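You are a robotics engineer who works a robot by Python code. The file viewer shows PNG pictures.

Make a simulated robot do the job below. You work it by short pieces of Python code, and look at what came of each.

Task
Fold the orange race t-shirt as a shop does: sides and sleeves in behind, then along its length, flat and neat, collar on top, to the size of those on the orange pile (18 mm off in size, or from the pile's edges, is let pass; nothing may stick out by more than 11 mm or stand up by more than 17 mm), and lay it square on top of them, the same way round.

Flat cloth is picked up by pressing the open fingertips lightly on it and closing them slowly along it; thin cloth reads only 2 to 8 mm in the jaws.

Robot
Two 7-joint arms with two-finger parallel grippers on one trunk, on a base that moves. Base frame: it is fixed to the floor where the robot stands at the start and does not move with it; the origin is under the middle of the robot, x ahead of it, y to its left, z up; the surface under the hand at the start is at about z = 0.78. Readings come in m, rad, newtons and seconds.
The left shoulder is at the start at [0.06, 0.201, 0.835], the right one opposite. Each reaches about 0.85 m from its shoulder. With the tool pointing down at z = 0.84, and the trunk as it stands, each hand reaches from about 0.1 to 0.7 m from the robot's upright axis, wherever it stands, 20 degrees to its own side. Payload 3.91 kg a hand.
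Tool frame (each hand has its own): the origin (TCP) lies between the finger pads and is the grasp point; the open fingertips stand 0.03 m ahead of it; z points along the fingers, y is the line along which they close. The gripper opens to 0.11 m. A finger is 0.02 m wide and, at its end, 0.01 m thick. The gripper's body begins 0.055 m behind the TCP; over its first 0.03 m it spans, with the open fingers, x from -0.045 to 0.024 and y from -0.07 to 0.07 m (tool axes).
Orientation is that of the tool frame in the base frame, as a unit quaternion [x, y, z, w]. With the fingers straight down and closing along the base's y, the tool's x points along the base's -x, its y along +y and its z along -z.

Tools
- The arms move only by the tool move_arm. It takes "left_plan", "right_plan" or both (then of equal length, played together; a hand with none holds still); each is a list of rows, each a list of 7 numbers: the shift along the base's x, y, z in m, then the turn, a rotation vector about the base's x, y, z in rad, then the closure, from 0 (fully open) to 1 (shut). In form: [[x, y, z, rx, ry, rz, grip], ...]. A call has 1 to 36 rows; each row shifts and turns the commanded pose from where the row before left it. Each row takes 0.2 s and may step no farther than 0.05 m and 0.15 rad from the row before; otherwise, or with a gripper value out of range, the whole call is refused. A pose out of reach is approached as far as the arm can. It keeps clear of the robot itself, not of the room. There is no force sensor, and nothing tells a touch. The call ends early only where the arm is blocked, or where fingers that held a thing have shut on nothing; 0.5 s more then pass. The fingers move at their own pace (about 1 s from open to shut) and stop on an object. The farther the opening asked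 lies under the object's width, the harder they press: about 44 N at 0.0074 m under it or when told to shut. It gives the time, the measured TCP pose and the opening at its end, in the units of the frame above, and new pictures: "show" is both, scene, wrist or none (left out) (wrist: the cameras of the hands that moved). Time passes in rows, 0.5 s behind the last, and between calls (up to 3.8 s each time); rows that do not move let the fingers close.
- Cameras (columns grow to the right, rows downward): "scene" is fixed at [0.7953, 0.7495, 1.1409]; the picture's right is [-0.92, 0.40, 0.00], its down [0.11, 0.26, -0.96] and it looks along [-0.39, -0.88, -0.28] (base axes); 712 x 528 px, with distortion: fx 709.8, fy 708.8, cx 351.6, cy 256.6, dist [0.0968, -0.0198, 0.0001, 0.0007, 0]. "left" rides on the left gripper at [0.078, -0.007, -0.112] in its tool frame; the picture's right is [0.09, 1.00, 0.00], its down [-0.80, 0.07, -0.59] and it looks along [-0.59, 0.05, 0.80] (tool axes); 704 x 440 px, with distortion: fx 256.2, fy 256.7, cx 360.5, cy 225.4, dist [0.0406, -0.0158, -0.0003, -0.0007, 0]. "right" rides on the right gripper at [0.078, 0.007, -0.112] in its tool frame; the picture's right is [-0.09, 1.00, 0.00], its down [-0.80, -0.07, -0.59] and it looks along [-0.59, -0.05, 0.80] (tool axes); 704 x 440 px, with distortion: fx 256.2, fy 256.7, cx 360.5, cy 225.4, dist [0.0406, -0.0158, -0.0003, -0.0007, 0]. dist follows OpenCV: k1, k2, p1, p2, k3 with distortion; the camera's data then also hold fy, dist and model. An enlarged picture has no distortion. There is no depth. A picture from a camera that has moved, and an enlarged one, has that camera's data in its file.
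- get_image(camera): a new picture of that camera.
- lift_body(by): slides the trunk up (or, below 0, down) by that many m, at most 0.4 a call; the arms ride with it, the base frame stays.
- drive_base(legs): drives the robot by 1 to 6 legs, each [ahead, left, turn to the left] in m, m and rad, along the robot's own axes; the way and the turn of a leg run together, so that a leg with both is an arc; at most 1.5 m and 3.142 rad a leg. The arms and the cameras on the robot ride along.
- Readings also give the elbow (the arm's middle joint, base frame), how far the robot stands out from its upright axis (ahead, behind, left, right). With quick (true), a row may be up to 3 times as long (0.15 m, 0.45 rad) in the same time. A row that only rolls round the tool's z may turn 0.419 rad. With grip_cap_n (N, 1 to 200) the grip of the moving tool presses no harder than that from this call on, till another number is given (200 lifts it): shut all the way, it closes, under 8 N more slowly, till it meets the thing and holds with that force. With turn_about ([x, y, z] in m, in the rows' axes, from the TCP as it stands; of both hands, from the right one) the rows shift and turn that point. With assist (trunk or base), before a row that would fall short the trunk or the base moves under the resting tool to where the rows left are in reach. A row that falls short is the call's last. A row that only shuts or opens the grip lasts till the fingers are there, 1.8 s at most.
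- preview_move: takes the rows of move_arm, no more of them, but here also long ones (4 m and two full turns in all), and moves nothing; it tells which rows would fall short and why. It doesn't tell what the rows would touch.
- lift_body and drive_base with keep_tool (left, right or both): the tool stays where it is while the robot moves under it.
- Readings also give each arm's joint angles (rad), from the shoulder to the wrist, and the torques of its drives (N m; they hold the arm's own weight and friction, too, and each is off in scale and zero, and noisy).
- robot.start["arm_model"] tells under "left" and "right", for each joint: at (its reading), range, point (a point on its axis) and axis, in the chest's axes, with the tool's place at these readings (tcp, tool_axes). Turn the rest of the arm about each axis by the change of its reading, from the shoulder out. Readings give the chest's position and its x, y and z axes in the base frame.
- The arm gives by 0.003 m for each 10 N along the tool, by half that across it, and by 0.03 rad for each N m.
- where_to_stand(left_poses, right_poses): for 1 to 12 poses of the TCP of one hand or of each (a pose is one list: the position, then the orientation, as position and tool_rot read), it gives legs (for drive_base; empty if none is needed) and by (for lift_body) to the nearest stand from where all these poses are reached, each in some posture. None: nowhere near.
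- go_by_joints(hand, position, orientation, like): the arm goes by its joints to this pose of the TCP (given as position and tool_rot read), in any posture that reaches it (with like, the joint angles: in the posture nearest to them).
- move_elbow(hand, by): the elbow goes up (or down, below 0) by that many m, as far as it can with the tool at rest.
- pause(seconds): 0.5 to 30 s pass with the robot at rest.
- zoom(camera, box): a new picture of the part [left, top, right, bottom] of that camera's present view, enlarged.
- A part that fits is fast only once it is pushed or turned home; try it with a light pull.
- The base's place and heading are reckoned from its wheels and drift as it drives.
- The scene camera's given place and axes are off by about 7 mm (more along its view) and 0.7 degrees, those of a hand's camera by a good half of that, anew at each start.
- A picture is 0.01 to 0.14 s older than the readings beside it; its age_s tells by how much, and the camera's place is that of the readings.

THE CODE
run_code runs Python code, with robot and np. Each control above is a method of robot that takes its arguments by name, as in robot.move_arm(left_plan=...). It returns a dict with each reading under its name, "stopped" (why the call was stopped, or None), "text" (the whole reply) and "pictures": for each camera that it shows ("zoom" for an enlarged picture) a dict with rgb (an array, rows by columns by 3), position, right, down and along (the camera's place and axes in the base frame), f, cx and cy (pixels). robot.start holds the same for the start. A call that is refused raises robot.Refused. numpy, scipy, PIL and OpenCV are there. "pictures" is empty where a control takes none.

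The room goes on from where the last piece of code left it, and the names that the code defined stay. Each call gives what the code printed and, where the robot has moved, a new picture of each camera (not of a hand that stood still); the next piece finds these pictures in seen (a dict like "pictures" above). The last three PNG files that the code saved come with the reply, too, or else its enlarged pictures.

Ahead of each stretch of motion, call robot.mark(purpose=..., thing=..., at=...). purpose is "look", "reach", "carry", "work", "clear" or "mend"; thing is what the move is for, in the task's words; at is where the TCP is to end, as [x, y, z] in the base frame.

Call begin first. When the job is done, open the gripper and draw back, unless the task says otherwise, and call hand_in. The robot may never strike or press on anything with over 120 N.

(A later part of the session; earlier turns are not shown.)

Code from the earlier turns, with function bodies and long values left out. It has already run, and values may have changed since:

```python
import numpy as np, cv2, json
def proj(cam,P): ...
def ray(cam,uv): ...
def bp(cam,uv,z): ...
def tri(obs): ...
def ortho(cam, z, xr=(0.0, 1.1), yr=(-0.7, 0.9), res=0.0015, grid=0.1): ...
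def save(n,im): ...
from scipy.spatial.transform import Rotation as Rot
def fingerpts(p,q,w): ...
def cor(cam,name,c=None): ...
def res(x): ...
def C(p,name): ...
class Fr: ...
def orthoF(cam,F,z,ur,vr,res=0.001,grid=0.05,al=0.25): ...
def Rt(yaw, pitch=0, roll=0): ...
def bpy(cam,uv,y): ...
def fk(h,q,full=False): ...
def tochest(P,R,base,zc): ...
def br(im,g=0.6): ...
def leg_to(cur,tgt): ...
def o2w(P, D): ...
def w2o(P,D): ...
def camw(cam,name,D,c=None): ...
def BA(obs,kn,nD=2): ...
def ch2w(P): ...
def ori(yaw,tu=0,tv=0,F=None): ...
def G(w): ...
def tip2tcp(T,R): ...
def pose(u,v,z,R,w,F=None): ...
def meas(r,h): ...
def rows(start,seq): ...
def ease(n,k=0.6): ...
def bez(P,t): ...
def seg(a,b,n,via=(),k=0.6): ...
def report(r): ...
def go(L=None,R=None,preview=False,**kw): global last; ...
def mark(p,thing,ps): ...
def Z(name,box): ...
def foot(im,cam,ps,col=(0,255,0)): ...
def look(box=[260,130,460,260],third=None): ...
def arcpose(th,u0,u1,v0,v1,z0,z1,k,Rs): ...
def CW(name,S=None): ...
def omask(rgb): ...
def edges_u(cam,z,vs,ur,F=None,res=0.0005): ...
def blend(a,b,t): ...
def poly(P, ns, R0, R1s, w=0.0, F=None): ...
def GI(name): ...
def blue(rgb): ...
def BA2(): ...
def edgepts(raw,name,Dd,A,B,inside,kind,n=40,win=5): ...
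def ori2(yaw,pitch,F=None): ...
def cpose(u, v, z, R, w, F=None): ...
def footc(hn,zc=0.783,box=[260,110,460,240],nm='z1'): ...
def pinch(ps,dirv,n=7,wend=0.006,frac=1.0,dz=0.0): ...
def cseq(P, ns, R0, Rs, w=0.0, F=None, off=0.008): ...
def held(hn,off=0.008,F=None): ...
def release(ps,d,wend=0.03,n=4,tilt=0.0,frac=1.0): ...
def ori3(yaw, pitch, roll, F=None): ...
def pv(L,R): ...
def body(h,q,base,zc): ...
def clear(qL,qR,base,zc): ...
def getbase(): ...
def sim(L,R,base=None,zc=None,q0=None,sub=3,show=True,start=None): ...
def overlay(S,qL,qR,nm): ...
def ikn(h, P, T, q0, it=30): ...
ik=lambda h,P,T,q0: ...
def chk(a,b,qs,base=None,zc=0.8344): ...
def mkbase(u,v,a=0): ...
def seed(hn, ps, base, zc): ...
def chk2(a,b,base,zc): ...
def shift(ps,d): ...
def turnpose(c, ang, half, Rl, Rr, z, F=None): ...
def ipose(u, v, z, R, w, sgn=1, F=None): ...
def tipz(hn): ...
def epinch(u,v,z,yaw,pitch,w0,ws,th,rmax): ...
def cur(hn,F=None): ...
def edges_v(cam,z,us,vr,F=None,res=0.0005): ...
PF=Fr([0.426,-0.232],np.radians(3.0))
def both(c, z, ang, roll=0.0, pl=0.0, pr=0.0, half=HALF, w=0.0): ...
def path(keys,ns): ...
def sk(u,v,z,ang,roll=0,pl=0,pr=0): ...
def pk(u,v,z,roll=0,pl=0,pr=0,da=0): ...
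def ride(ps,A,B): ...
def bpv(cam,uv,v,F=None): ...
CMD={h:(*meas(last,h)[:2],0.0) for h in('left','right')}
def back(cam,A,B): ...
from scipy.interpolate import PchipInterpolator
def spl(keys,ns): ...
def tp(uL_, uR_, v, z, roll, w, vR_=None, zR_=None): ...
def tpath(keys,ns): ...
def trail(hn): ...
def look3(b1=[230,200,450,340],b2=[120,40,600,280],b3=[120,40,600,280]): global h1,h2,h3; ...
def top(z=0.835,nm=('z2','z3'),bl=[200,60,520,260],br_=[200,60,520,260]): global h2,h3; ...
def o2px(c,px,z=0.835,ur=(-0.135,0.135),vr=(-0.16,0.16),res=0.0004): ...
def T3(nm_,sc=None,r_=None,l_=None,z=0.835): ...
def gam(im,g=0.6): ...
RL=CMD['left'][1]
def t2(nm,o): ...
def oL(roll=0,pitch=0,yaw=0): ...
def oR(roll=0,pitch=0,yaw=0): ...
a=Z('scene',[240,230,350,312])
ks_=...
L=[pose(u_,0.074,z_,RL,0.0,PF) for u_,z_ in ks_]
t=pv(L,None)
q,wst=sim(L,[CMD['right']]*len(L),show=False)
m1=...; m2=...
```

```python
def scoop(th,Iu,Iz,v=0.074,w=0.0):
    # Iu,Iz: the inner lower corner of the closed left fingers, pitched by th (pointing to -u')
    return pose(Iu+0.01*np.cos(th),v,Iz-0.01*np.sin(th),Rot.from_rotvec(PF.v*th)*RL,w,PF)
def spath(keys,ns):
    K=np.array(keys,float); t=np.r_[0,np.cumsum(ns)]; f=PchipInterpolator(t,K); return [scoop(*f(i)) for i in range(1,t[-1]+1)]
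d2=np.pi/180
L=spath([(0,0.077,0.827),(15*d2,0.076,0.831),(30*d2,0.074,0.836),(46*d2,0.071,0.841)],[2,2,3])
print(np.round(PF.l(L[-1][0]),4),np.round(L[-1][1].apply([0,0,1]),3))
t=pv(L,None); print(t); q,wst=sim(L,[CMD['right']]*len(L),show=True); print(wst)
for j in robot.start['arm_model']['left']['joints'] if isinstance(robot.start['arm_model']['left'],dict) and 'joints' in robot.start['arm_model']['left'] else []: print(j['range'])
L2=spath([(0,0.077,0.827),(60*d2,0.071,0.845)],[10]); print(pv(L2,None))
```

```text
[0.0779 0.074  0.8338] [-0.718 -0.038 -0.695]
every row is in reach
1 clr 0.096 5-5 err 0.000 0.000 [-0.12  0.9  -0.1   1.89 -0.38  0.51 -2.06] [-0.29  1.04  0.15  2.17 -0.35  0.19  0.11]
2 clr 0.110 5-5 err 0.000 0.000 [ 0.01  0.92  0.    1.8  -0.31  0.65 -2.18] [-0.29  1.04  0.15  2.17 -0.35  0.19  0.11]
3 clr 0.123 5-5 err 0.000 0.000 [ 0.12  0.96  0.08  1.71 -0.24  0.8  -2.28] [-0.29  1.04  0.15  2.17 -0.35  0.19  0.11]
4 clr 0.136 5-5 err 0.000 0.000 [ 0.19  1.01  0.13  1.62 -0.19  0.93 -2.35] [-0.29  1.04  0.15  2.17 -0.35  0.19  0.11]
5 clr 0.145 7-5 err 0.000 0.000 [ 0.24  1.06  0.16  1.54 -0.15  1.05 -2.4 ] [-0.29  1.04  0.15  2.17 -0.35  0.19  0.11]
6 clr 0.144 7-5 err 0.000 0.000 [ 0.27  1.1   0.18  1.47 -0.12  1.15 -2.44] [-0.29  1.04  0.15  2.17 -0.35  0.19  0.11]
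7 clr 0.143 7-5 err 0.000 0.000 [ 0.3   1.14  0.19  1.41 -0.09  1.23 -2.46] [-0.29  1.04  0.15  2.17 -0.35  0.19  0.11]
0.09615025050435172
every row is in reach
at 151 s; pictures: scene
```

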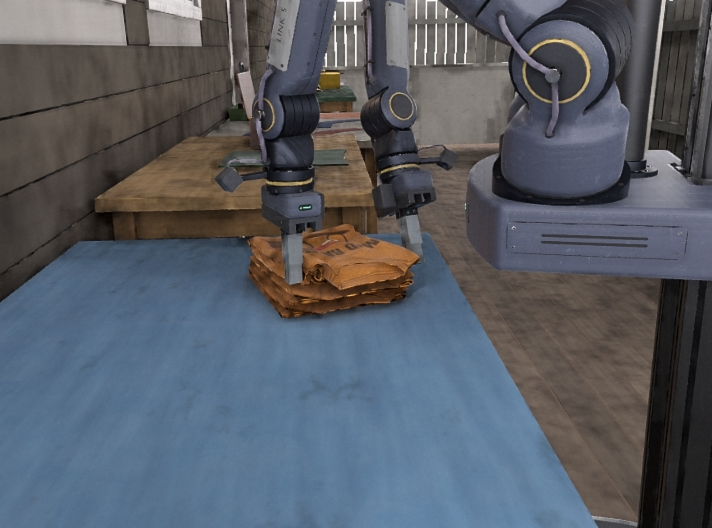

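```python
cs_=GI('scene'); E=PF.l(bp(cs_,np.array([[80,242],[0,298]]),0.78)); print(np.round(E,3))
n_=np.array([E[1,1]-E[0,1],-(E[1,0]-E[0,0])]); n_/=np.linalg.norm(n_); wr=np.array([0.078+0.72*0.33,0.074]); dist_=abs((wr-E[0,:2])@n_); print('wrist to far table edge',dist_)
if dist_>0.1:
    mark('work','far hem corner of the orange race t-shirt',L[-1]); go(L,None)
    h1=Z('scene',[230,200,450,340]); save('z1',h1['rgb'])
    m1=Z('scene',[275,245,345,305]); save('z2',gam(m1['rgb'],0.7))
    m2=Z('left',[230,120,500,290]); save('z3',gam(m2['rgb'],0.6))
```

```text
[[ 0.316 -0.492  0.78 ]
 [ 0.456 -0.199  0.78 ]]
wrist to far table edge 0.24530226428424062
left_plan 7 max step 0.003 0.136
left tip [-0.1014 -0.1115  0.8342] err [ 0.0003 -0.0002  0.0004] rot err 0.006 w 0.0 q [0.304, 1.138, 0.209, 1.417, -0.103, 1.229, -2.454] tau [-5.29, -16.63, 3.99, -1.89, 0.49, 0.56, 0.07]
right tip [-0.2757 -0.18    0.826 ] err [ 0.001   0.0002 -0.0005] rot err 0.006 w 0.0 q [-0.295, 1.033, 0.145, 2.176, -0.349, 0.176, 0.108] tau [-4.6, -11.71, 2.82, -0.26, 0.12, -0.07, 0.0]
stopped None chest [0.1005, -0.0294, 1.1321] t 152.9
at 153 s; pictures: scene, left, z1.png, z2.png, z3.png
```

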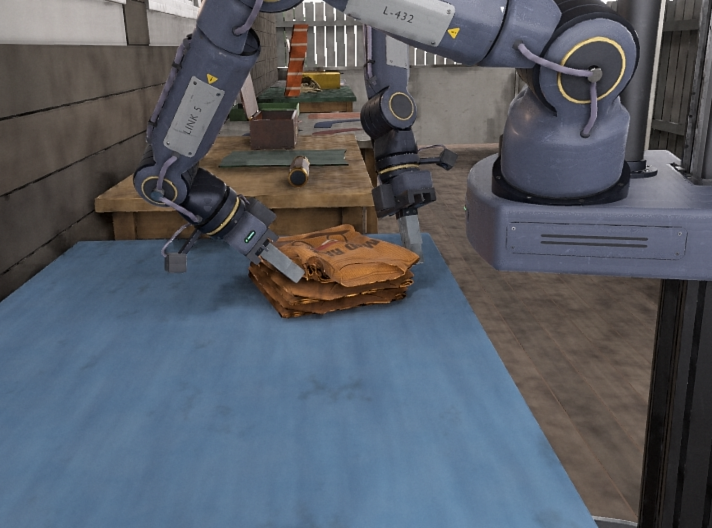

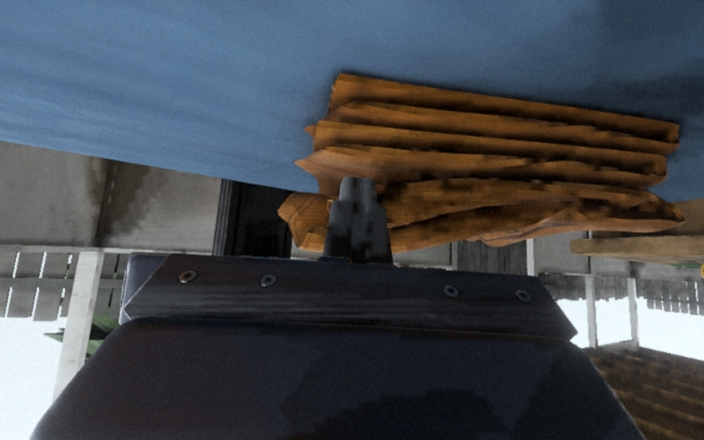

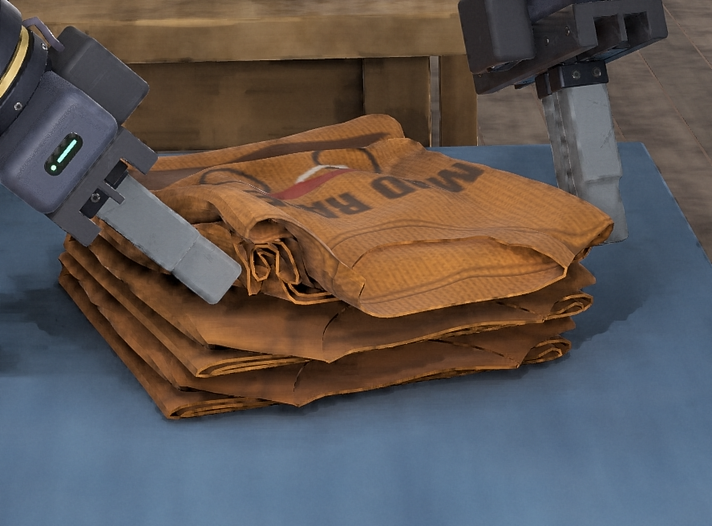

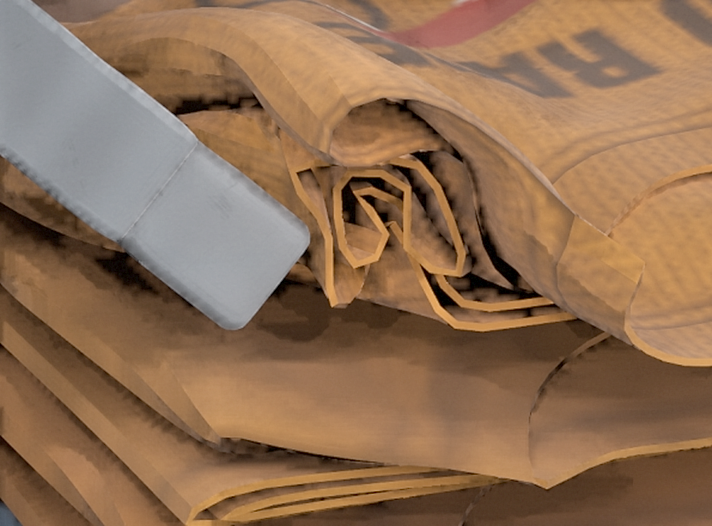

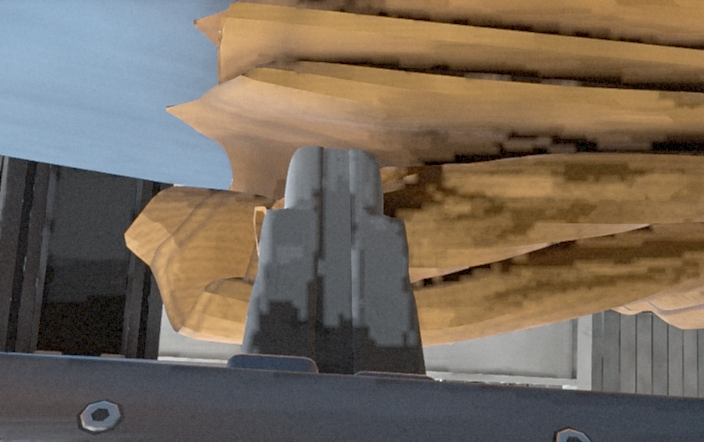

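```python
print(np.round(PF.l(CMD['left'][0]),4),np.round(PF.l(CMD['right'][0]),4))
m1=Z('scene',[280,245,350,300]); m2=Z('left',[265,140,445,270])
def drawF(cam,P,col=(0,255,0)):
    im=gam(cam['rgb'],0.6).copy()
    for nm,p in P:
        x,y=proj(cam,PF.w(*p)); 
        if np.isfinite(x): cv2.circle(im,(int(x),int(y)),3,col,-1); cv2.putText(im,nm,(int(x)+4,int(y)-4),0,0.4,col,1)
    return im
P_=[('I',(0.071,0.084,0.841)),('a',(0.07,0.11,0.85)),('b',(0.07,0.11,0.87)),('c',(0.05,0.11,0.85))]
save('z1',drawF(m1,P_)); save('z2',drawF(m2,P_))
m3=Z('right',[300,150,520,290]); save('z3',gam(m3['rgb'],0.6))
```

```text
[0.0779 0.074  0.8338] [-0.11    0.081   0.8265]
at 153 s; pictures: z1.png, z2.png, z3.png
```

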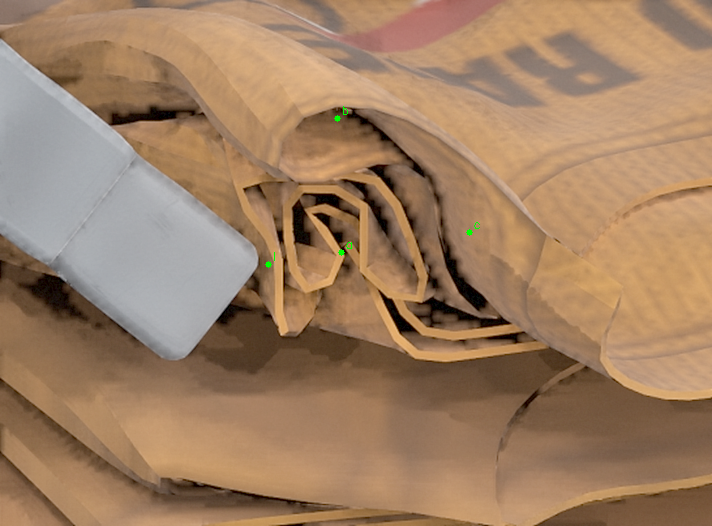

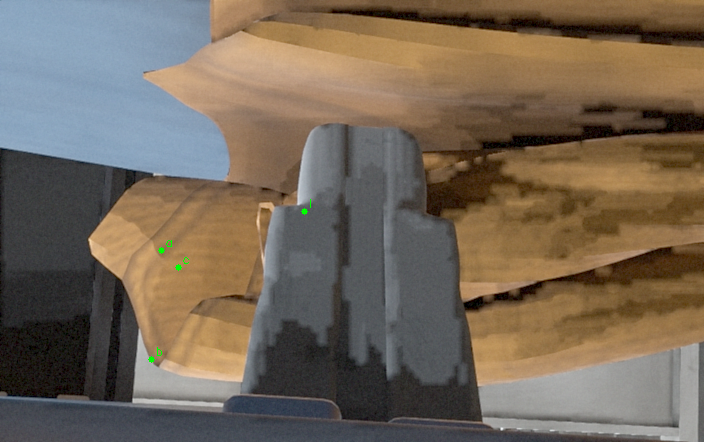

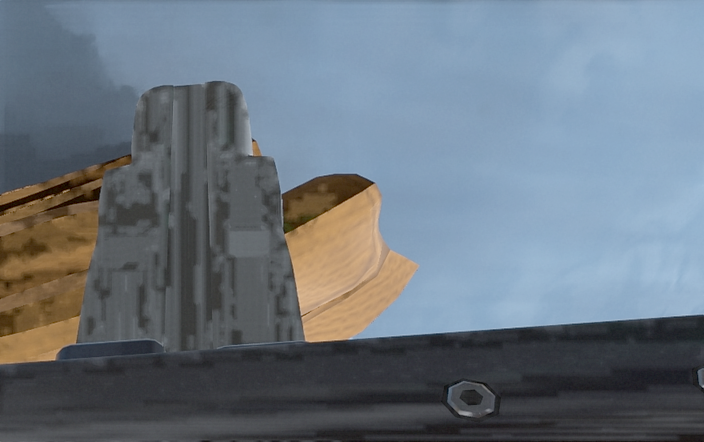

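```python
t2('apex',[(m1,(355,107)),(m2,(157,367))])
t2('nose up',[(m1,(303,117)),(m2,(168,355))])
t2('nose',[(m1,(280,150)),(m2,(188,318))])
t2('nose low',[(m1,(283,177)),(m2,(205,298))])
t2('collar tip',[(m1,(620,290)),(m2,(90,240))])
t2('collar seam',[(m1,(545,237)),(m2,(122,278))])
t2('hem tip',[(m1,(285,335)),(m2,(260,203))])
t2('hem wall top',[(m1,(245,187)),(m2,(250,297))])
t2('inner loop',[(m1,(287,225)),(m2,(263,255))])
```

```text
apex [0.067  0.1094 0.8712] [[-0.0, -0.7], [-0.1, -0.5]]
nose up [0.0737 0.1063 0.8695] [[0.1, 1.9], [0.3, 1.5]]
nose [0.0761 0.1029 0.8634] [[0.1, 5.8], [0.9, 4.6]]
nose low [0.0748 0.1005 0.8591] [[-0.0, 2.4], [0.4, 1.9]]
collar tip [0.0364 0.1319 0.8443] [[-0.6, 7.5], [1.0, 4.8]]
collar seam [0.0437 0.1228 0.8521] [[0.0, -1.1], [-0.1, -0.7]]
hem tip [0.072  0.0933 0.8367] [[2.2, -23.9], [-3.5, -18.6]]
hem wall top [0.0776 0.0927 0.8573] [[-0.1, -7.3], [-1.2, -5.9]]
inner loop [0.0707 0.0913 0.8493] [[0.1, -1.9], [-0.3, -1.5]]
at 153 s; pictures: none, as the robot has not moved
```

```python
th=46*d2
L=spath([(th,0.071,0.841),(th,0.085,0.845),(th,0.105,0.848),(th,0.128,0.85)],[2,3,3])
t=pv(L,None); print(t)
if 'every row' in t:
    mark('clear','far hem corner of the orange race t-shirt',L[-1]); go(L,None)
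    h1=Z('scene',[230,200,450,340]); save('z1',h1['rgb'])
    m1=Z('scene',[265,250,335,305]); save('z2',drawF(m1,[('old',(0.1135,0.083,0.823)),('.10',(0.10,0.084,0.8228)),('sh',(0.096,0.112,0.837))]))
    m2=Z('left',[240,130,500,290]); save('z3',gam(m2['rgb'],0.6))
```

```text
every row is in reach
left_plan 8 max step 0.008 0.000
left tip [-0.0495 -0.0885  0.8429] err [0.     0.     0.0001] rot err 0.003 w 0.0 q [0.314, 1.183, 0.185, 1.19, -0.099, 1.407, -2.503] tau [-6.17, -18.06, 3.57, -2.54, 0.45, 0.49, 0.09]
right tip [-0.2758 -0.18    0.826 ] err [ 0.0009  0.0002 -0.0005] rot err 0.006 w 0.0 q [-0.295, 1.037, 0.143, 2.175, -0.349, 0.175, 0.106] tau [-4.54, -11.68, 2.82, -0.23, 0.08, -0.08, -0.02]
stopped None chest [0.1005, -0.0295, 1.1332] t 155.1
at 155 s; pictures: scene, left, z1.png, z2.png, z3.png
```

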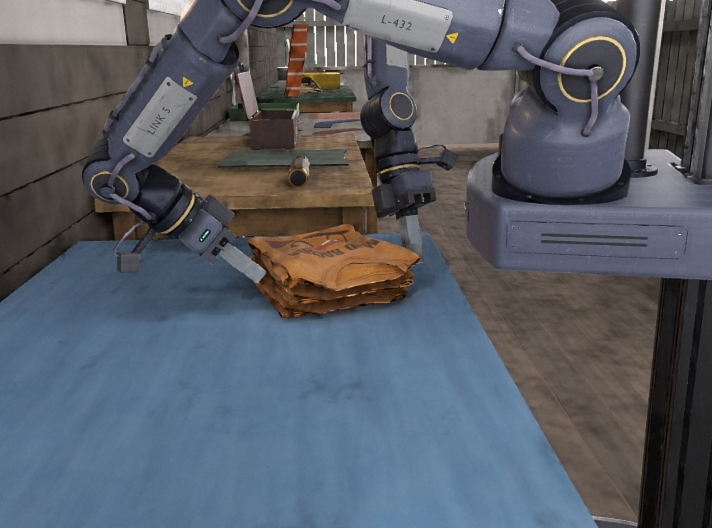

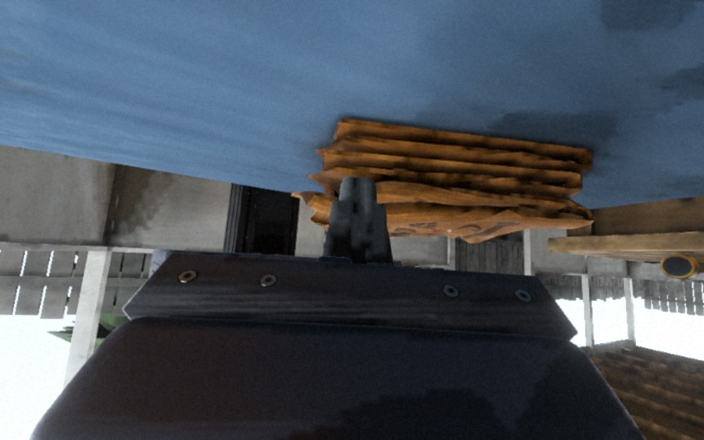

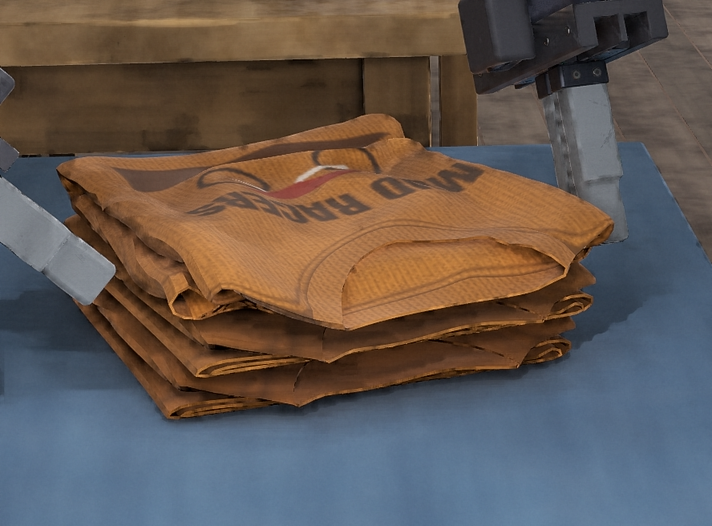

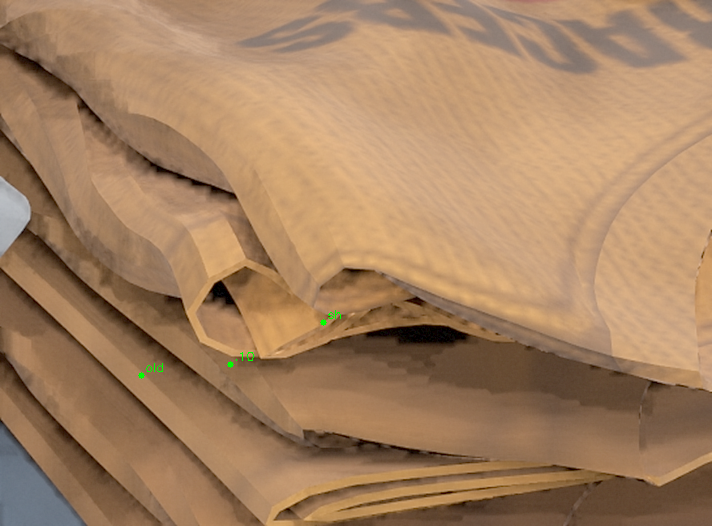

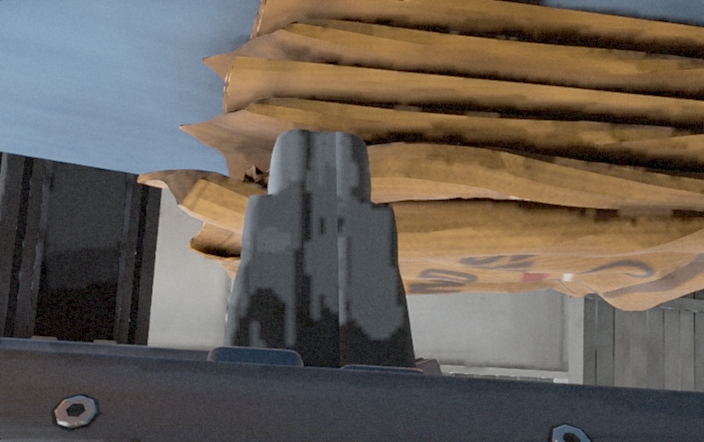

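```python
def bpu(cam,uv,u):
    r=ray(cam,np.array(uv,float)); o=PF.l(cam['position']); rl=np.stack([r@PF.u,r@PF.v,r[:,2]],1); t=(u-o[0])/rl[:,0]; return o+rl*t[:,None]
def sideF(cam,u,vr=(-0.15,0.15),zr=(0.775,0.88),res=0.0003,grid=0.01):
    vs=np.arange(vr[1],vr[0],-res); zs=np.arange(zr[1],zr[0],-res); Zz,V=np.meshgrid(zs,vs,indexing='ij')
    uv=np.nan_to_num(proj(cam,PF.w(np.full_like(V,u),V,Zz)),nan=-100).astype(np.float32)
    im=gam(cv2.remap(np.ascontiguousarray(cam['rgb']),uv[...,0],uv[...,1],cv2.INTER_CUBIC),0.6); o=im.copy()
    for z in np.arange(0.78,zr[1],grid): r=int(round((zr[1]-z)/res)); cv2.line(o,(0,r),(im.shape[1],r),(255,255,255),1)
    for v in np.arange(-0.14,0.15,0.02): c=int(round((vr[1]-v)/res)); cv2.line(o,(c,0),(c,im.shape[0]),(255,255,255),1)
    im=cv2.addWeighted(im,0.8,o,0.2,0)
    for z in np.arange(0.78,zr[1],grid): cv2.putText(im,'%.2f'%z,(2,int(round((zr[1]-z)/res))-2),0,0.4,(255,255,0),1)
    for v in np.arange(-0.14,0.15,0.02): cv2.putText(im,'%.2f'%v,(int(round((vr[1]-v)/res))+2,12),0,0.4,(255,255,0),1)
    return im
s1=Z('left',[270,100,610,270]); print(PF.l(s1['position']))
save('z1',sideF(s1,0.095))
m4=Z('scene',[240,225,340,300]); save('z2',gam(m4['rgb'],0.7))
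s2=Z('left',[400,170,610,260]); save('z3',gam(s2['rgb'],0.6))
```

```text
[0.2882 0.0791 0.8843]
at 155 s; pictures: z1.png, z2.png, z3.png
```

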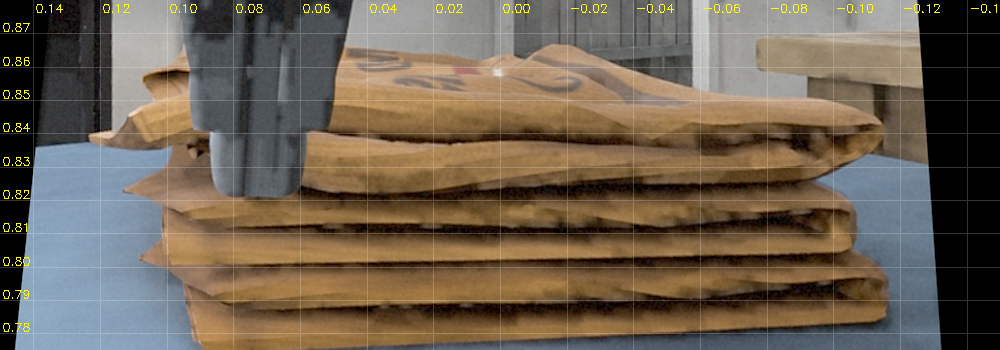

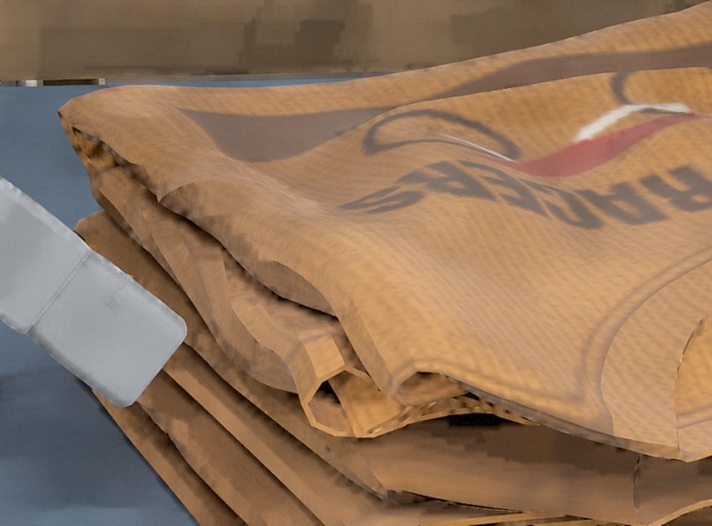

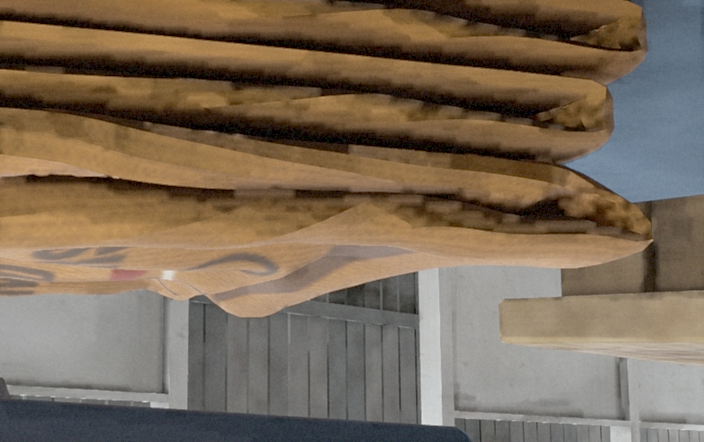

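```python
hL,hR=tp(0.075,-0.075,0.025,0.915,0,0.06)
L=seg(CMD['left'],hL,9,via=[PF.w(0.15,0.07,0.885),PF.w(0.11,0.03,0.92)])
R=seg(CMD['right'],hR,9,via=[PF.w(-0.128,0.078,0.835),PF.w(-0.12,0.05,0.915)])
L=[(p,r,0.06*max(0,(i-2)/6)) for i,(p,r,w) in enumerate(L)]; R=[(p,r,0.06*max(0,(i-2)/6)) for i,(p,r,w) in enumerate(R)]
for a_,b_ in zip(L,R): print(np.round(PF.l(a_[0]),3),round(a_[2],3),np.round(PF.l(b_[0]),3))
t=pv(L,R); print(t); q,wst=sim(L,R,show=False); print(wst)
if 'every row' in t and wst>0.02:
    mark('reach','orange race t-shirt on the pile',hL); go(L,R)
    h1=Z('scene',[230,200,450,340]); save('z1',h1['rgb']); top(0.835,bl=[170,50,530,275],br_=[190,50,550,275])
```

```text
[0.137 0.073 0.851] 0.0 [-0.113  0.08   0.829]
[0.138 0.069 0.863] 0.0 [-0.117  0.077  0.836]
[0.136 0.063 0.877] 0.0 [-0.119  0.072  0.848]
[0.129 0.052 0.89 ] 0.01 [-0.118  0.063  0.865]
[0.118 0.039 0.902] 0.02 [-0.113  0.051  0.883]
[0.105 0.026 0.91 ] 0.03 [-0.105  0.036  0.899]
[0.092 0.013 0.914] 0.04 [-0.094  0.02   0.909]
[0.082 0.002 0.915] 0.05 [-0.083  0.005  0.914]
[ 0.075 -0.005  0.915] 0.06 [-0.075 -0.005  0.915]
every row is in reach
0.03999996363714346
left_plan 9 max step 0.023 0.116
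right_plan 9 max step 0.022 0.058
left tip [-0.0723 -0.185   0.9156] err [ 0.0005 -0.0001  0.0006] rot err 0.007 w 0.0597 q [-0.347, 0.796, -0.037, 1.784, -0.475, 0.724, -1.77] tau [-4.22, -13.87, 2.48, -3.71, 0.04, -0.03, 0.06]
right tip [-0.2093 -0.245   0.9142] err [ 0.0009  0.     -0.0008] rot err 0.006 w 0.06 q [-0.668, 0.738, -0.119, 2.094, -0.415, 0.543, 0.291] tau [-4.31, -10.28, 1.01, -2.7, -0.03, -0.1, 0.03]
stopped None chest [0.0998, -0.0295, 1.1332] t 157.4
at 157 s; pictures: scene, right, left, z1.png, z2.png, z3.png
```

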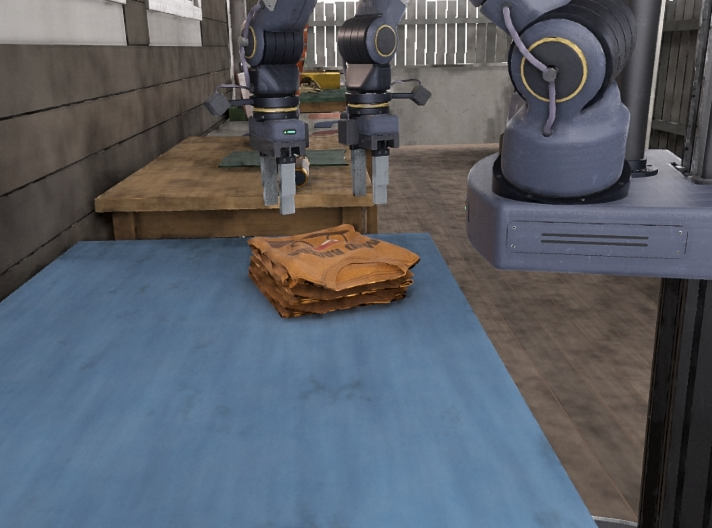

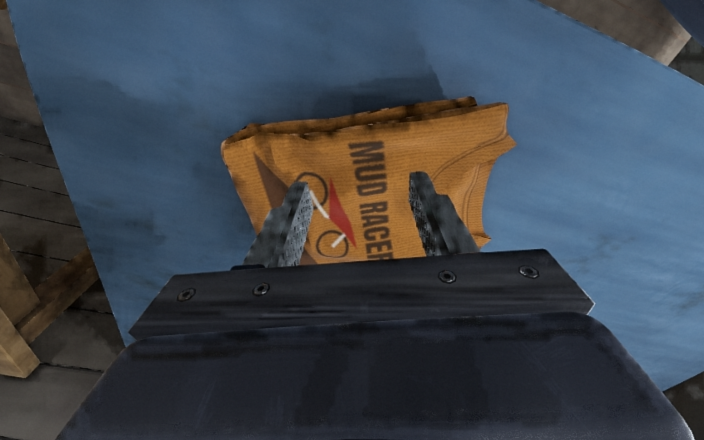

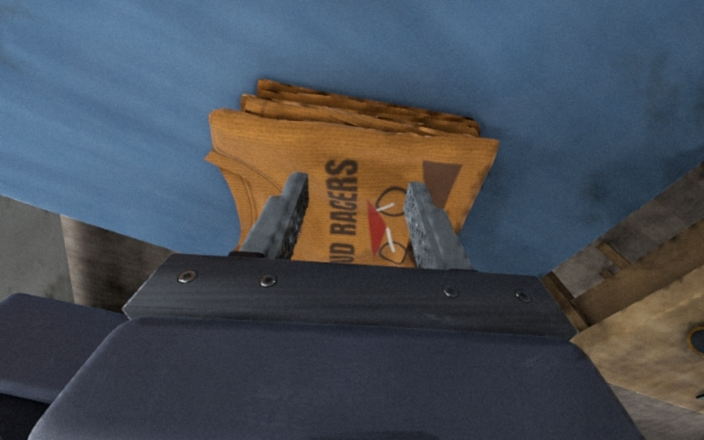

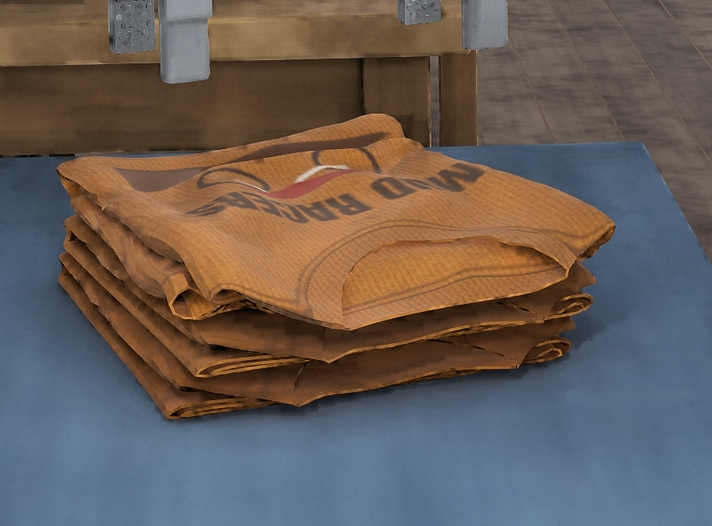

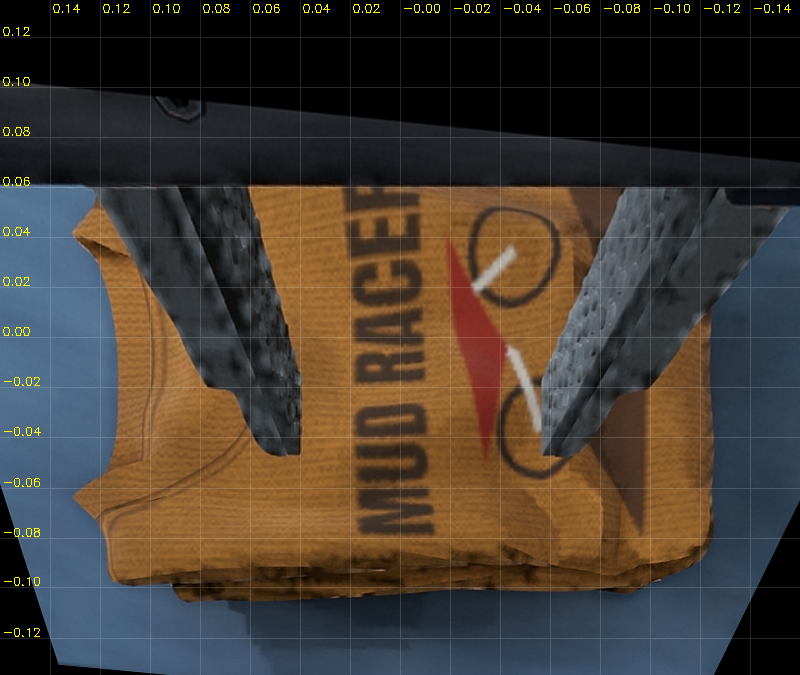

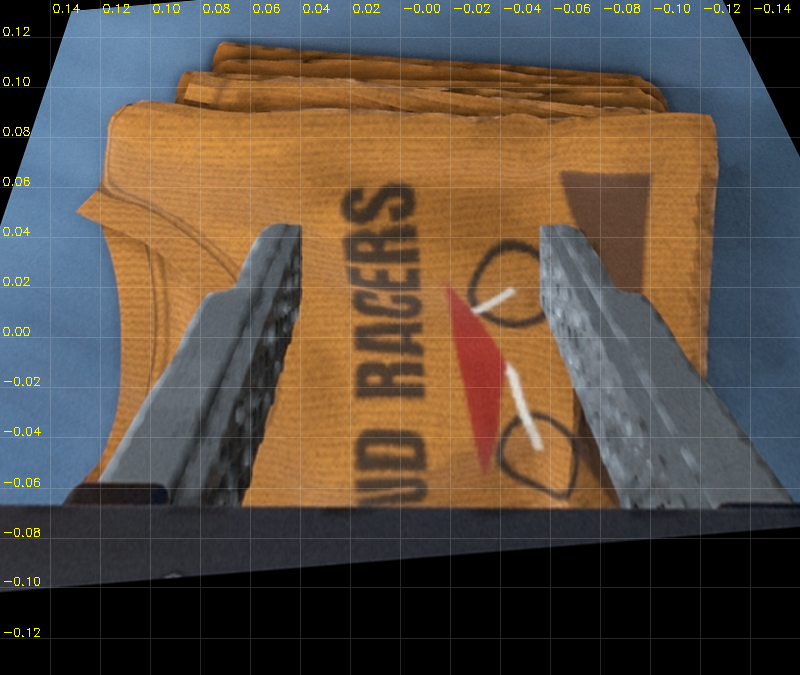

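```python
hl=Z('left',[200,70,330,152]); save('z1',gam(hl['rgb'],0.7))
m1=Z('scene',[270,258,330,303]); save('z2',gam(m1['rgb'],0.7))
hl2=Z('left',[200,70,510,170]); save('z3',gam(orthoF(hl2,PF,0.835,(0.07,0.125),(-0.13,0.13),res=0.0002,grid=0.01,al=0.15),0.7))
```

```text
at 157 s; pictures: z1.png, z2.png, z3.png
```

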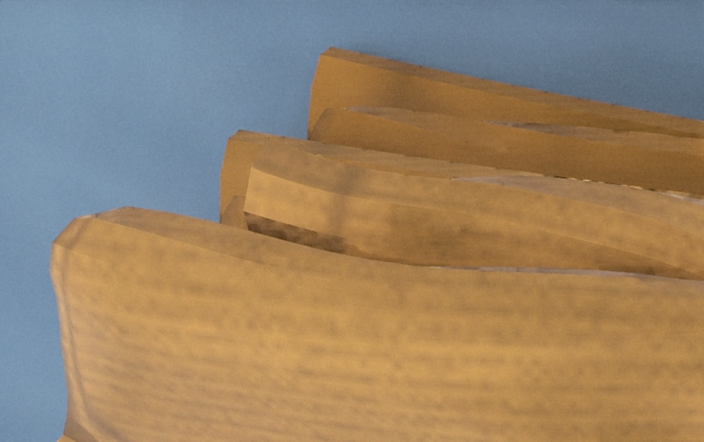

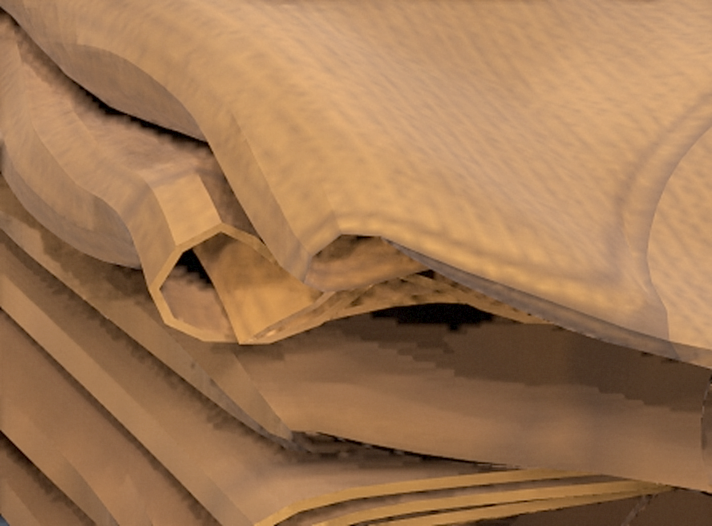

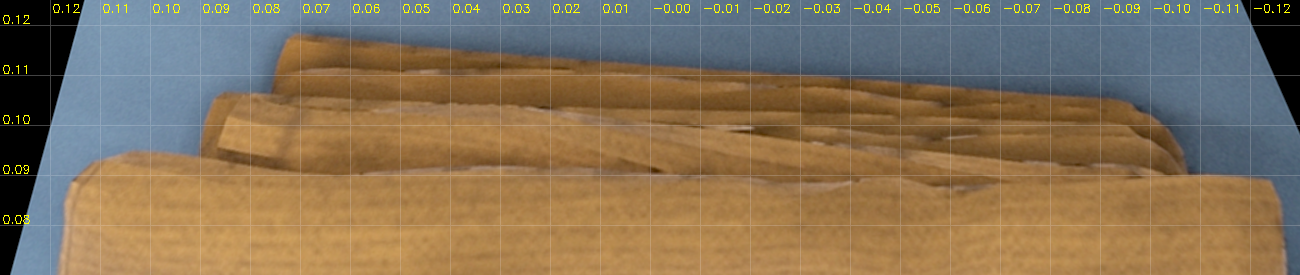

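```python
t2('loop top',[(m1,(220,224)),(hl,(244,212))])
t2('loop upper outer',[(m1,(177,248)),(hl,(251,168))])
t2('loop outer',[(m1,(152,292)),(hl,(254,150))])
t2('loop outer b',[(m1,(152,292)),(hl,(265,142))])
t2('loop lower',[(m1,(165,322)),(hl,(265,142))])
t2('shoulder top',[(m1,(342,235)),(hl,(53,243))])
t2('shoulder out',[(m1,(310,258)),(hl,(77,218))])
t2('shoulder out2',[(m1,(305,283)),(hl,(128,207))])
for z in (0.826,0.83,0.834): print('bottom edge',z,np.round(PF.l(bp(hl,np.array([[275,140],[350,148],[450,163],[600,183],[700,197]]),z)),4).tolist())
for z in (0.84,0.845): print('top edge',z,np.round(PF.l(bp(hl,np.array([[128,207],[240,228],[400,264],[600,272],[700,280]]),z)),4).tolist())
hr=Z('right',[400,80,530,162]); hs=Z('scene',[385,245,430,305]); save('z1',gam(hr['rgb'],0.6)); save('z2',gam(hs['rgb'],0.7))
```

```text
loop top [0.097  0.0848 0.8388] [[4.0, -1.6], [0.6, -3.7]]
loop upper outer [0.1023 0.0838 0.8363] [[2.8, -1.1], [0.4, -2.6]]
loop outer [0.1048 0.0844 0.8317] [[11.2, -4.1], [1.7, -10.2]]
loop outer b [0.1051 0.0831 0.8311] [[5.0, -1.8], [0.8, -4.6]]
loop lower [0.1043 0.0844 0.8276] [[4.1, -1.5], [0.6, -3.6]]
shoulder top [0.0916 0.1107 0.844 ] [[2.9, -1.3], [0.4, -2.6]]
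shoulder out [0.0946 0.108  0.8409] [[3.5, -1.6], [0.5, -3.2]]
shoulder out2 [0.0945 0.1031 0.836 ] [[-4.3, 1.8], [-0.6, 3.8]]
bottom edge 0.826 [[0.1038, 0.0836, 0.826], [0.1037, 0.0727, 0.826], [0.1029, 0.058, 0.826], [0.102, 0.0356, 0.826], [0.1013, 0.0205, 0.826]]
bottom edge 0.83 [[0.1047, 0.0822, 0.83], [0.1045, 0.0714, 0.83], [0.1037, 0.057, 0.83], [0.1029, 0.035, 0.83], [0.1022, 0.0201, 0.83]]
bottom edge 0.834 [[0.1055, 0.0807, 0.834], [0.1054, 0.0702, 0.834], [0.1046, 0.056, 0.834], [0.1037, 0.0344, 0.834], [0.1031, 0.0198, 0.834]]
top edge 0.84 [[0.096, 0.101, 0.84], [0.0945, 0.0855, 0.84], [0.0915, 0.063, 0.84], [0.0928, 0.0338, 0.84], [0.0929, 0.0191, 0.84]]
top edge 0.845 [[0.0973, 0.0987, 0.845], [0.0958, 0.0835, 0.845], [0.0928, 0.0616, 0.845], [0.0942, 0.033, 0.845], [0.0943, 0.0186, 0.845]]
at 157 s; pictures: z1.png, z2.png
```

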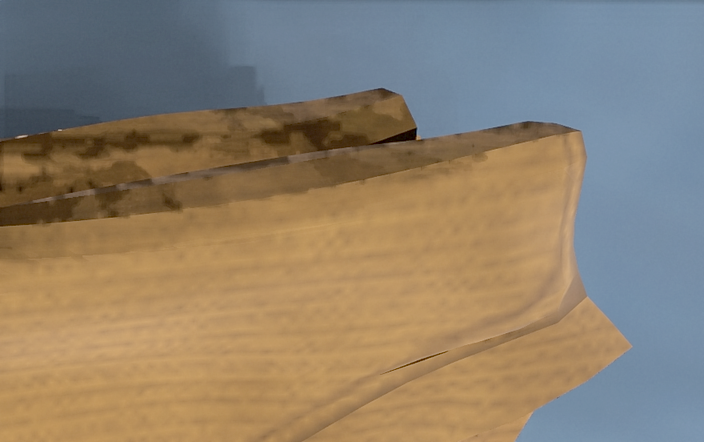

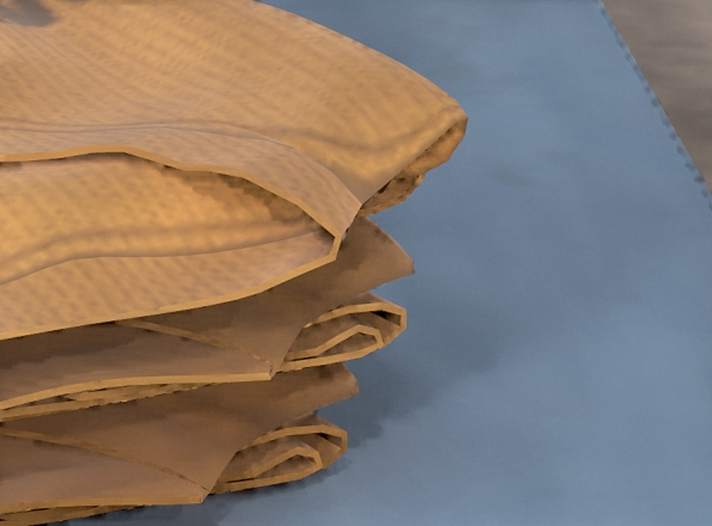

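```python
def rp(u,v,z,roll,pitch,w):
    # right hand; (u,v,z) is the pad edge of the fold-side finger
    return ipose(u,v,z,Rot.from_rotvec(-PF.v*pitch)*oR(roll),w,-1,PF)
def rpath(keys,ns):
    K=np.array(keys,float); t=np.r_[0,np.cumsum(ns)]; f=PchipInterpolator(t,K); return [rp(*f(i)) for i in range(1,t[-1]+1)]
wL=scoop(th,0.14,0.856,0.056,0.025)
hov=rp(0.080,0.096,0.865,0.09,0.0,0.032)
L1=seg(CMD['left'],wL,9,via=[PF.w(0.135,0.02,0.915)])
R1=seg(CMD['right'],hov,9,via=[PF.w(-0.04,0.05,0.92),PF.w(0.07,0.11,0.915)])
R2=rpath([(0.080,0.096,0.865,0.09,0,0.032),(0.080,0.096,0.8255,0.09,0,0.032)],[3])
R3=rpath([(0.080,0.096,0.8255,0.09,0,0.0),(0.078,0.095,0.85,0.05,0.05,0.0),(0.052,0.082,0.89,0,0.3,0.0)],[2,4])
L4=spath([(th,0.14,0.856,0.056,0.025),(th,0.095,0.847,0.056,0.025),(th,0.055,0.842,0.056,0.025)],[3,4])
LL=L1+[wL]*(len(R2)+len(R3))+L4; RR_=R1+R2+R3+[R3[-1]]*len(L4)
print(pv(LL,RR_)); q,wst=sim(LL,RR_,show=True); print(wst)
```

```text
every row is in reach
1 clr 0.042 5-5 err 0.000 0.000 [-0.27  0.81  0.    1.74 -0.43  0.77 -1.85] [-0.7   0.76 -0.11  2.07 -0.41  0.56  0.32]
2 clr 0.048 5-5 err 0.000 0.000 [-0.17  0.82  0.05  1.68 -0.37  0.84 -1.96] [-0.75  0.8  -0.1   2.01 -0.39  0.59  0.35]
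3 clr 0.054 5-5 err 0.000 0.000 [-0.07  0.85  0.1   1.61 -0.31  0.92 -2.08] [-0.79  0.86 -0.09  1.93 -0.37  0.63  0.39]
4 clr 0.058 5-5 err 0.000 0.000 [ 0.03  0.9   0.14  1.52 -0.25  1.02 -2.19] [-0.83  0.93 -0.07  1.81 -0.36  0.69  0.42]
5 clr 0.061 5-5 err 0.000 0.000 [ 0.11  0.97  0.17  1.42 -0.2   1.13 -2.28] [-0.86  1.01 -0.07  1.69 -0.35  0.74  0.44]
6 clr 0.063 5-5 err 0.000 0.000 [ 0.18  1.04  0.19  1.31 -0.16  1.24 -2.36] [-0.88  1.09 -0.06  1.57 -0.34  0.78  0.45]
7 clr 0.057 2-3 err 0.000 0.000 [ 0.23  1.12  0.2   1.22 -0.14  1.34 -2.41] [-0.89  1.16 -0.06  1.49 -0.34  0.81  0.45]
8 clr 0.055 2-3 err 0.000 0.000 [ 0.27  1.19  0.2   1.13 -0.12  1.42 -2.45] [-0.89  1.21 -0.07  1.44 -0.34  0.81  0.46]
9 clr 0.055 7-7 err 0.000 0.000 [ 0.29  1.23  0.21  1.08 -0.11  1.48 -2.48] [-0.89  1.24 -0.07  1.42 -0.34  0.81  0.46]
10 clr 0.054 7-7 err 0.000 0.000 [ 0.29  1.23  0.21  1.08 -0.11  1.48 -2.48] [-0.89  1.27 -0.07  1.41 -0.35  0.78  0.47]
11 clr 0.053 7-7 err 0.000 0.000 [ 0.29  1.23  0.21  1.08 -0.11  1.48 -2.48] [-0.89  1.3  -0.08  1.4  -0.35  0.76  0.47]
12 clr 0.054 7-7 err 0.000 0.000 [ 0.29  1.23  0.21  1.08 -0.11  1.48 -2.48] [-0.88  1.33 -0.08  1.4  -0.35  0.74  0.48]
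13 clr 0.045 7-7 err 0.000 0.000 [ 0.29  1.23  0.21  1.08 -0.11  1.48 -2.48] [-0.85  1.27 -0.08  1.45 -0.36  0.71  0.44]
14 clr 0.046 7-7 err 0.000 0.000 [ 0.29  1.23  0.21  1.08 -0.11  1.48 -2.48] [-0.85  1.22 -0.08  1.5  -0.36  0.67  0.45]
15 clr 0.047 7-7 err 0.000 0.000 [ 0.29  1.23  0.21  1.08 -0.11  1.48 -2.48] [-0.85  1.17 -0.08  1.56 -0.37  0.61  0.45]
16 clr 0.052 7-7 err 0.000 0.000 [ 0.29  1.23  0.21  1.08 -0.11  1.48 -2.48] [-0.86  1.12 -0.1   1.65 -0.39  0.52  0.47]
17 clr 0.059 7-7 err 0.000 0.000 [ 0.29  1.23  0.21  1.08 -0.11  1.48 -2.48] [-0.89  1.06 -0.14  1.75 -0.41  0.4   0.5 ]
18 clr 0.069 7-7 err 0.000 0.000 [ 0.29  1.23  0.21  1.08 -0.11  1.48 -2.48] [-0.94  1.01 -0.2   1.87 -0.43  0.26  0.55]
19 clr 0.064 7-7 err 0.000 0.000 [ 0.29  1.21  0.21  1.15 -0.1   1.42 -2.47] [-0.94  1.01 -0.2   1.87 -0.43  0.26  0.55]
20 clr 0.053 7-7 err 0.000 0.000 [ 0.29  1.2   0.21  1.22 -0.1   1.37 -2.45] [-0.94  1.01 -0.2   1.87 -0.43  0.26  0.55]
21 clr 0.044 7-7 err 0.000 0.000 [ 0.28  1.19  0.21  1.27 -0.1   1.33 -2.44] [-0.94  1.01 -0.2   1.87 -0.43  0.26  0.55]
22 clr 0.037 7-7 err 0.000 0.000 [ 0.28  1.18  0.21  1.32 -0.1   1.29 -2.44] [-0.94  1.01 -0.2   1.87 -0.43  0.26  0.55]
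23 clr 0.032 7-7 err 0.000 0.000 [ 0.28  1.17  0.22  1.36 -0.09  1.26 -2.43] [-0.94  1.01 -0.2   1.87 -0.43  0.26  0.55]
24 clr 0.028 7-7 err 0.000 0.000 [ 0.27  1.17  0.22  1.39 -0.09  1.23 -2.42] [-0.94  1.01 -0.2   1.87 -0.43  0.26  0.55]
25 clr 0.022 7-7 err 0.000 0.000 [ 0.27  1.16  0.22  1.42 -0.09  1.2  -2.41] [-0.94  1.01 -0.2   1.87 -0.43  0.26  0.55]
0.02202146046986352
at 157 s; pictures: scene
```

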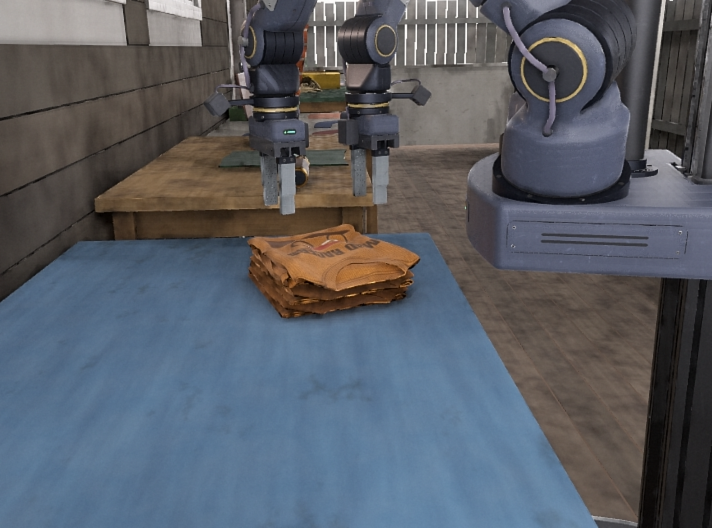

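```python
k0=(0.075,-0.075,0.025,0.915,0,0.06)
L,R=tpath([k0,(0.073,-0.074,0.024,0.85,0,0.048),(0.072,-0.074,0.024,0.8286,0,0.048),(0.072,-0.074,0.024,0.8286,0,0.048),(0.074,-0.072,0.017,0.8286,0,0.048),(0.074,-0.072,0.017,0.8286,0,0.048)],[3,3,1,3,1])
t=pv(L,R); print(t); q,wst=sim(L,R,show=False); print(wst)
if 'every row' in t and wst>0.02:
    mark('work','orange race t-shirt on the pile',L[-1]); go(L,R)
    print(trail('left'),trail('right'))
    h1=Z('scene',[230,200,450,340]); save('z1',h1['rgb'])
    m1=Z('scene',[265,250,335,305]); save('z2',gam(m1['rgb'],0.7))
```

```text
every row is in reach
0.035999830584698925
left_plan 11 max step 0.027 0.000
right_plan 11 max step 0.027 0.000
left tip [-0.0742 -0.185   0.8306] err [-0.0013  0.0022  0.002 ] rot err 0.007 w 0.0469 q [-0.333, 1.009, -0.103, 1.752, -0.503, 0.545, -1.745] tau [-4.88, -13.5, 2.58, -3.93, -0.02, -1.12, 0.09]
right tip [-0.2067 -0.2442  0.8302] err [-0.0001  0.0015  0.0016] rot err 0.006 w 0.0479 q [-0.658, 1.002, -0.192, 2.061, -0.469, 0.295, 0.337] tau [-2.96, -10.66, -0.64, -2.32, -0.26, -0.08, -0.08]
stopped None chest [0.0991, -0.0285, 1.1328] t 159.8
(array([0.0737, 0.019 , 0.8307]), array([ 0.0737, -0.0279,  0.8305])) (array([-0.0714,  0.0183,  0.8303]), array([-0.0715, -0.0296,  0.8301]))
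at 160 s; pictures: scene, right, left, z1.png, z2.png
```

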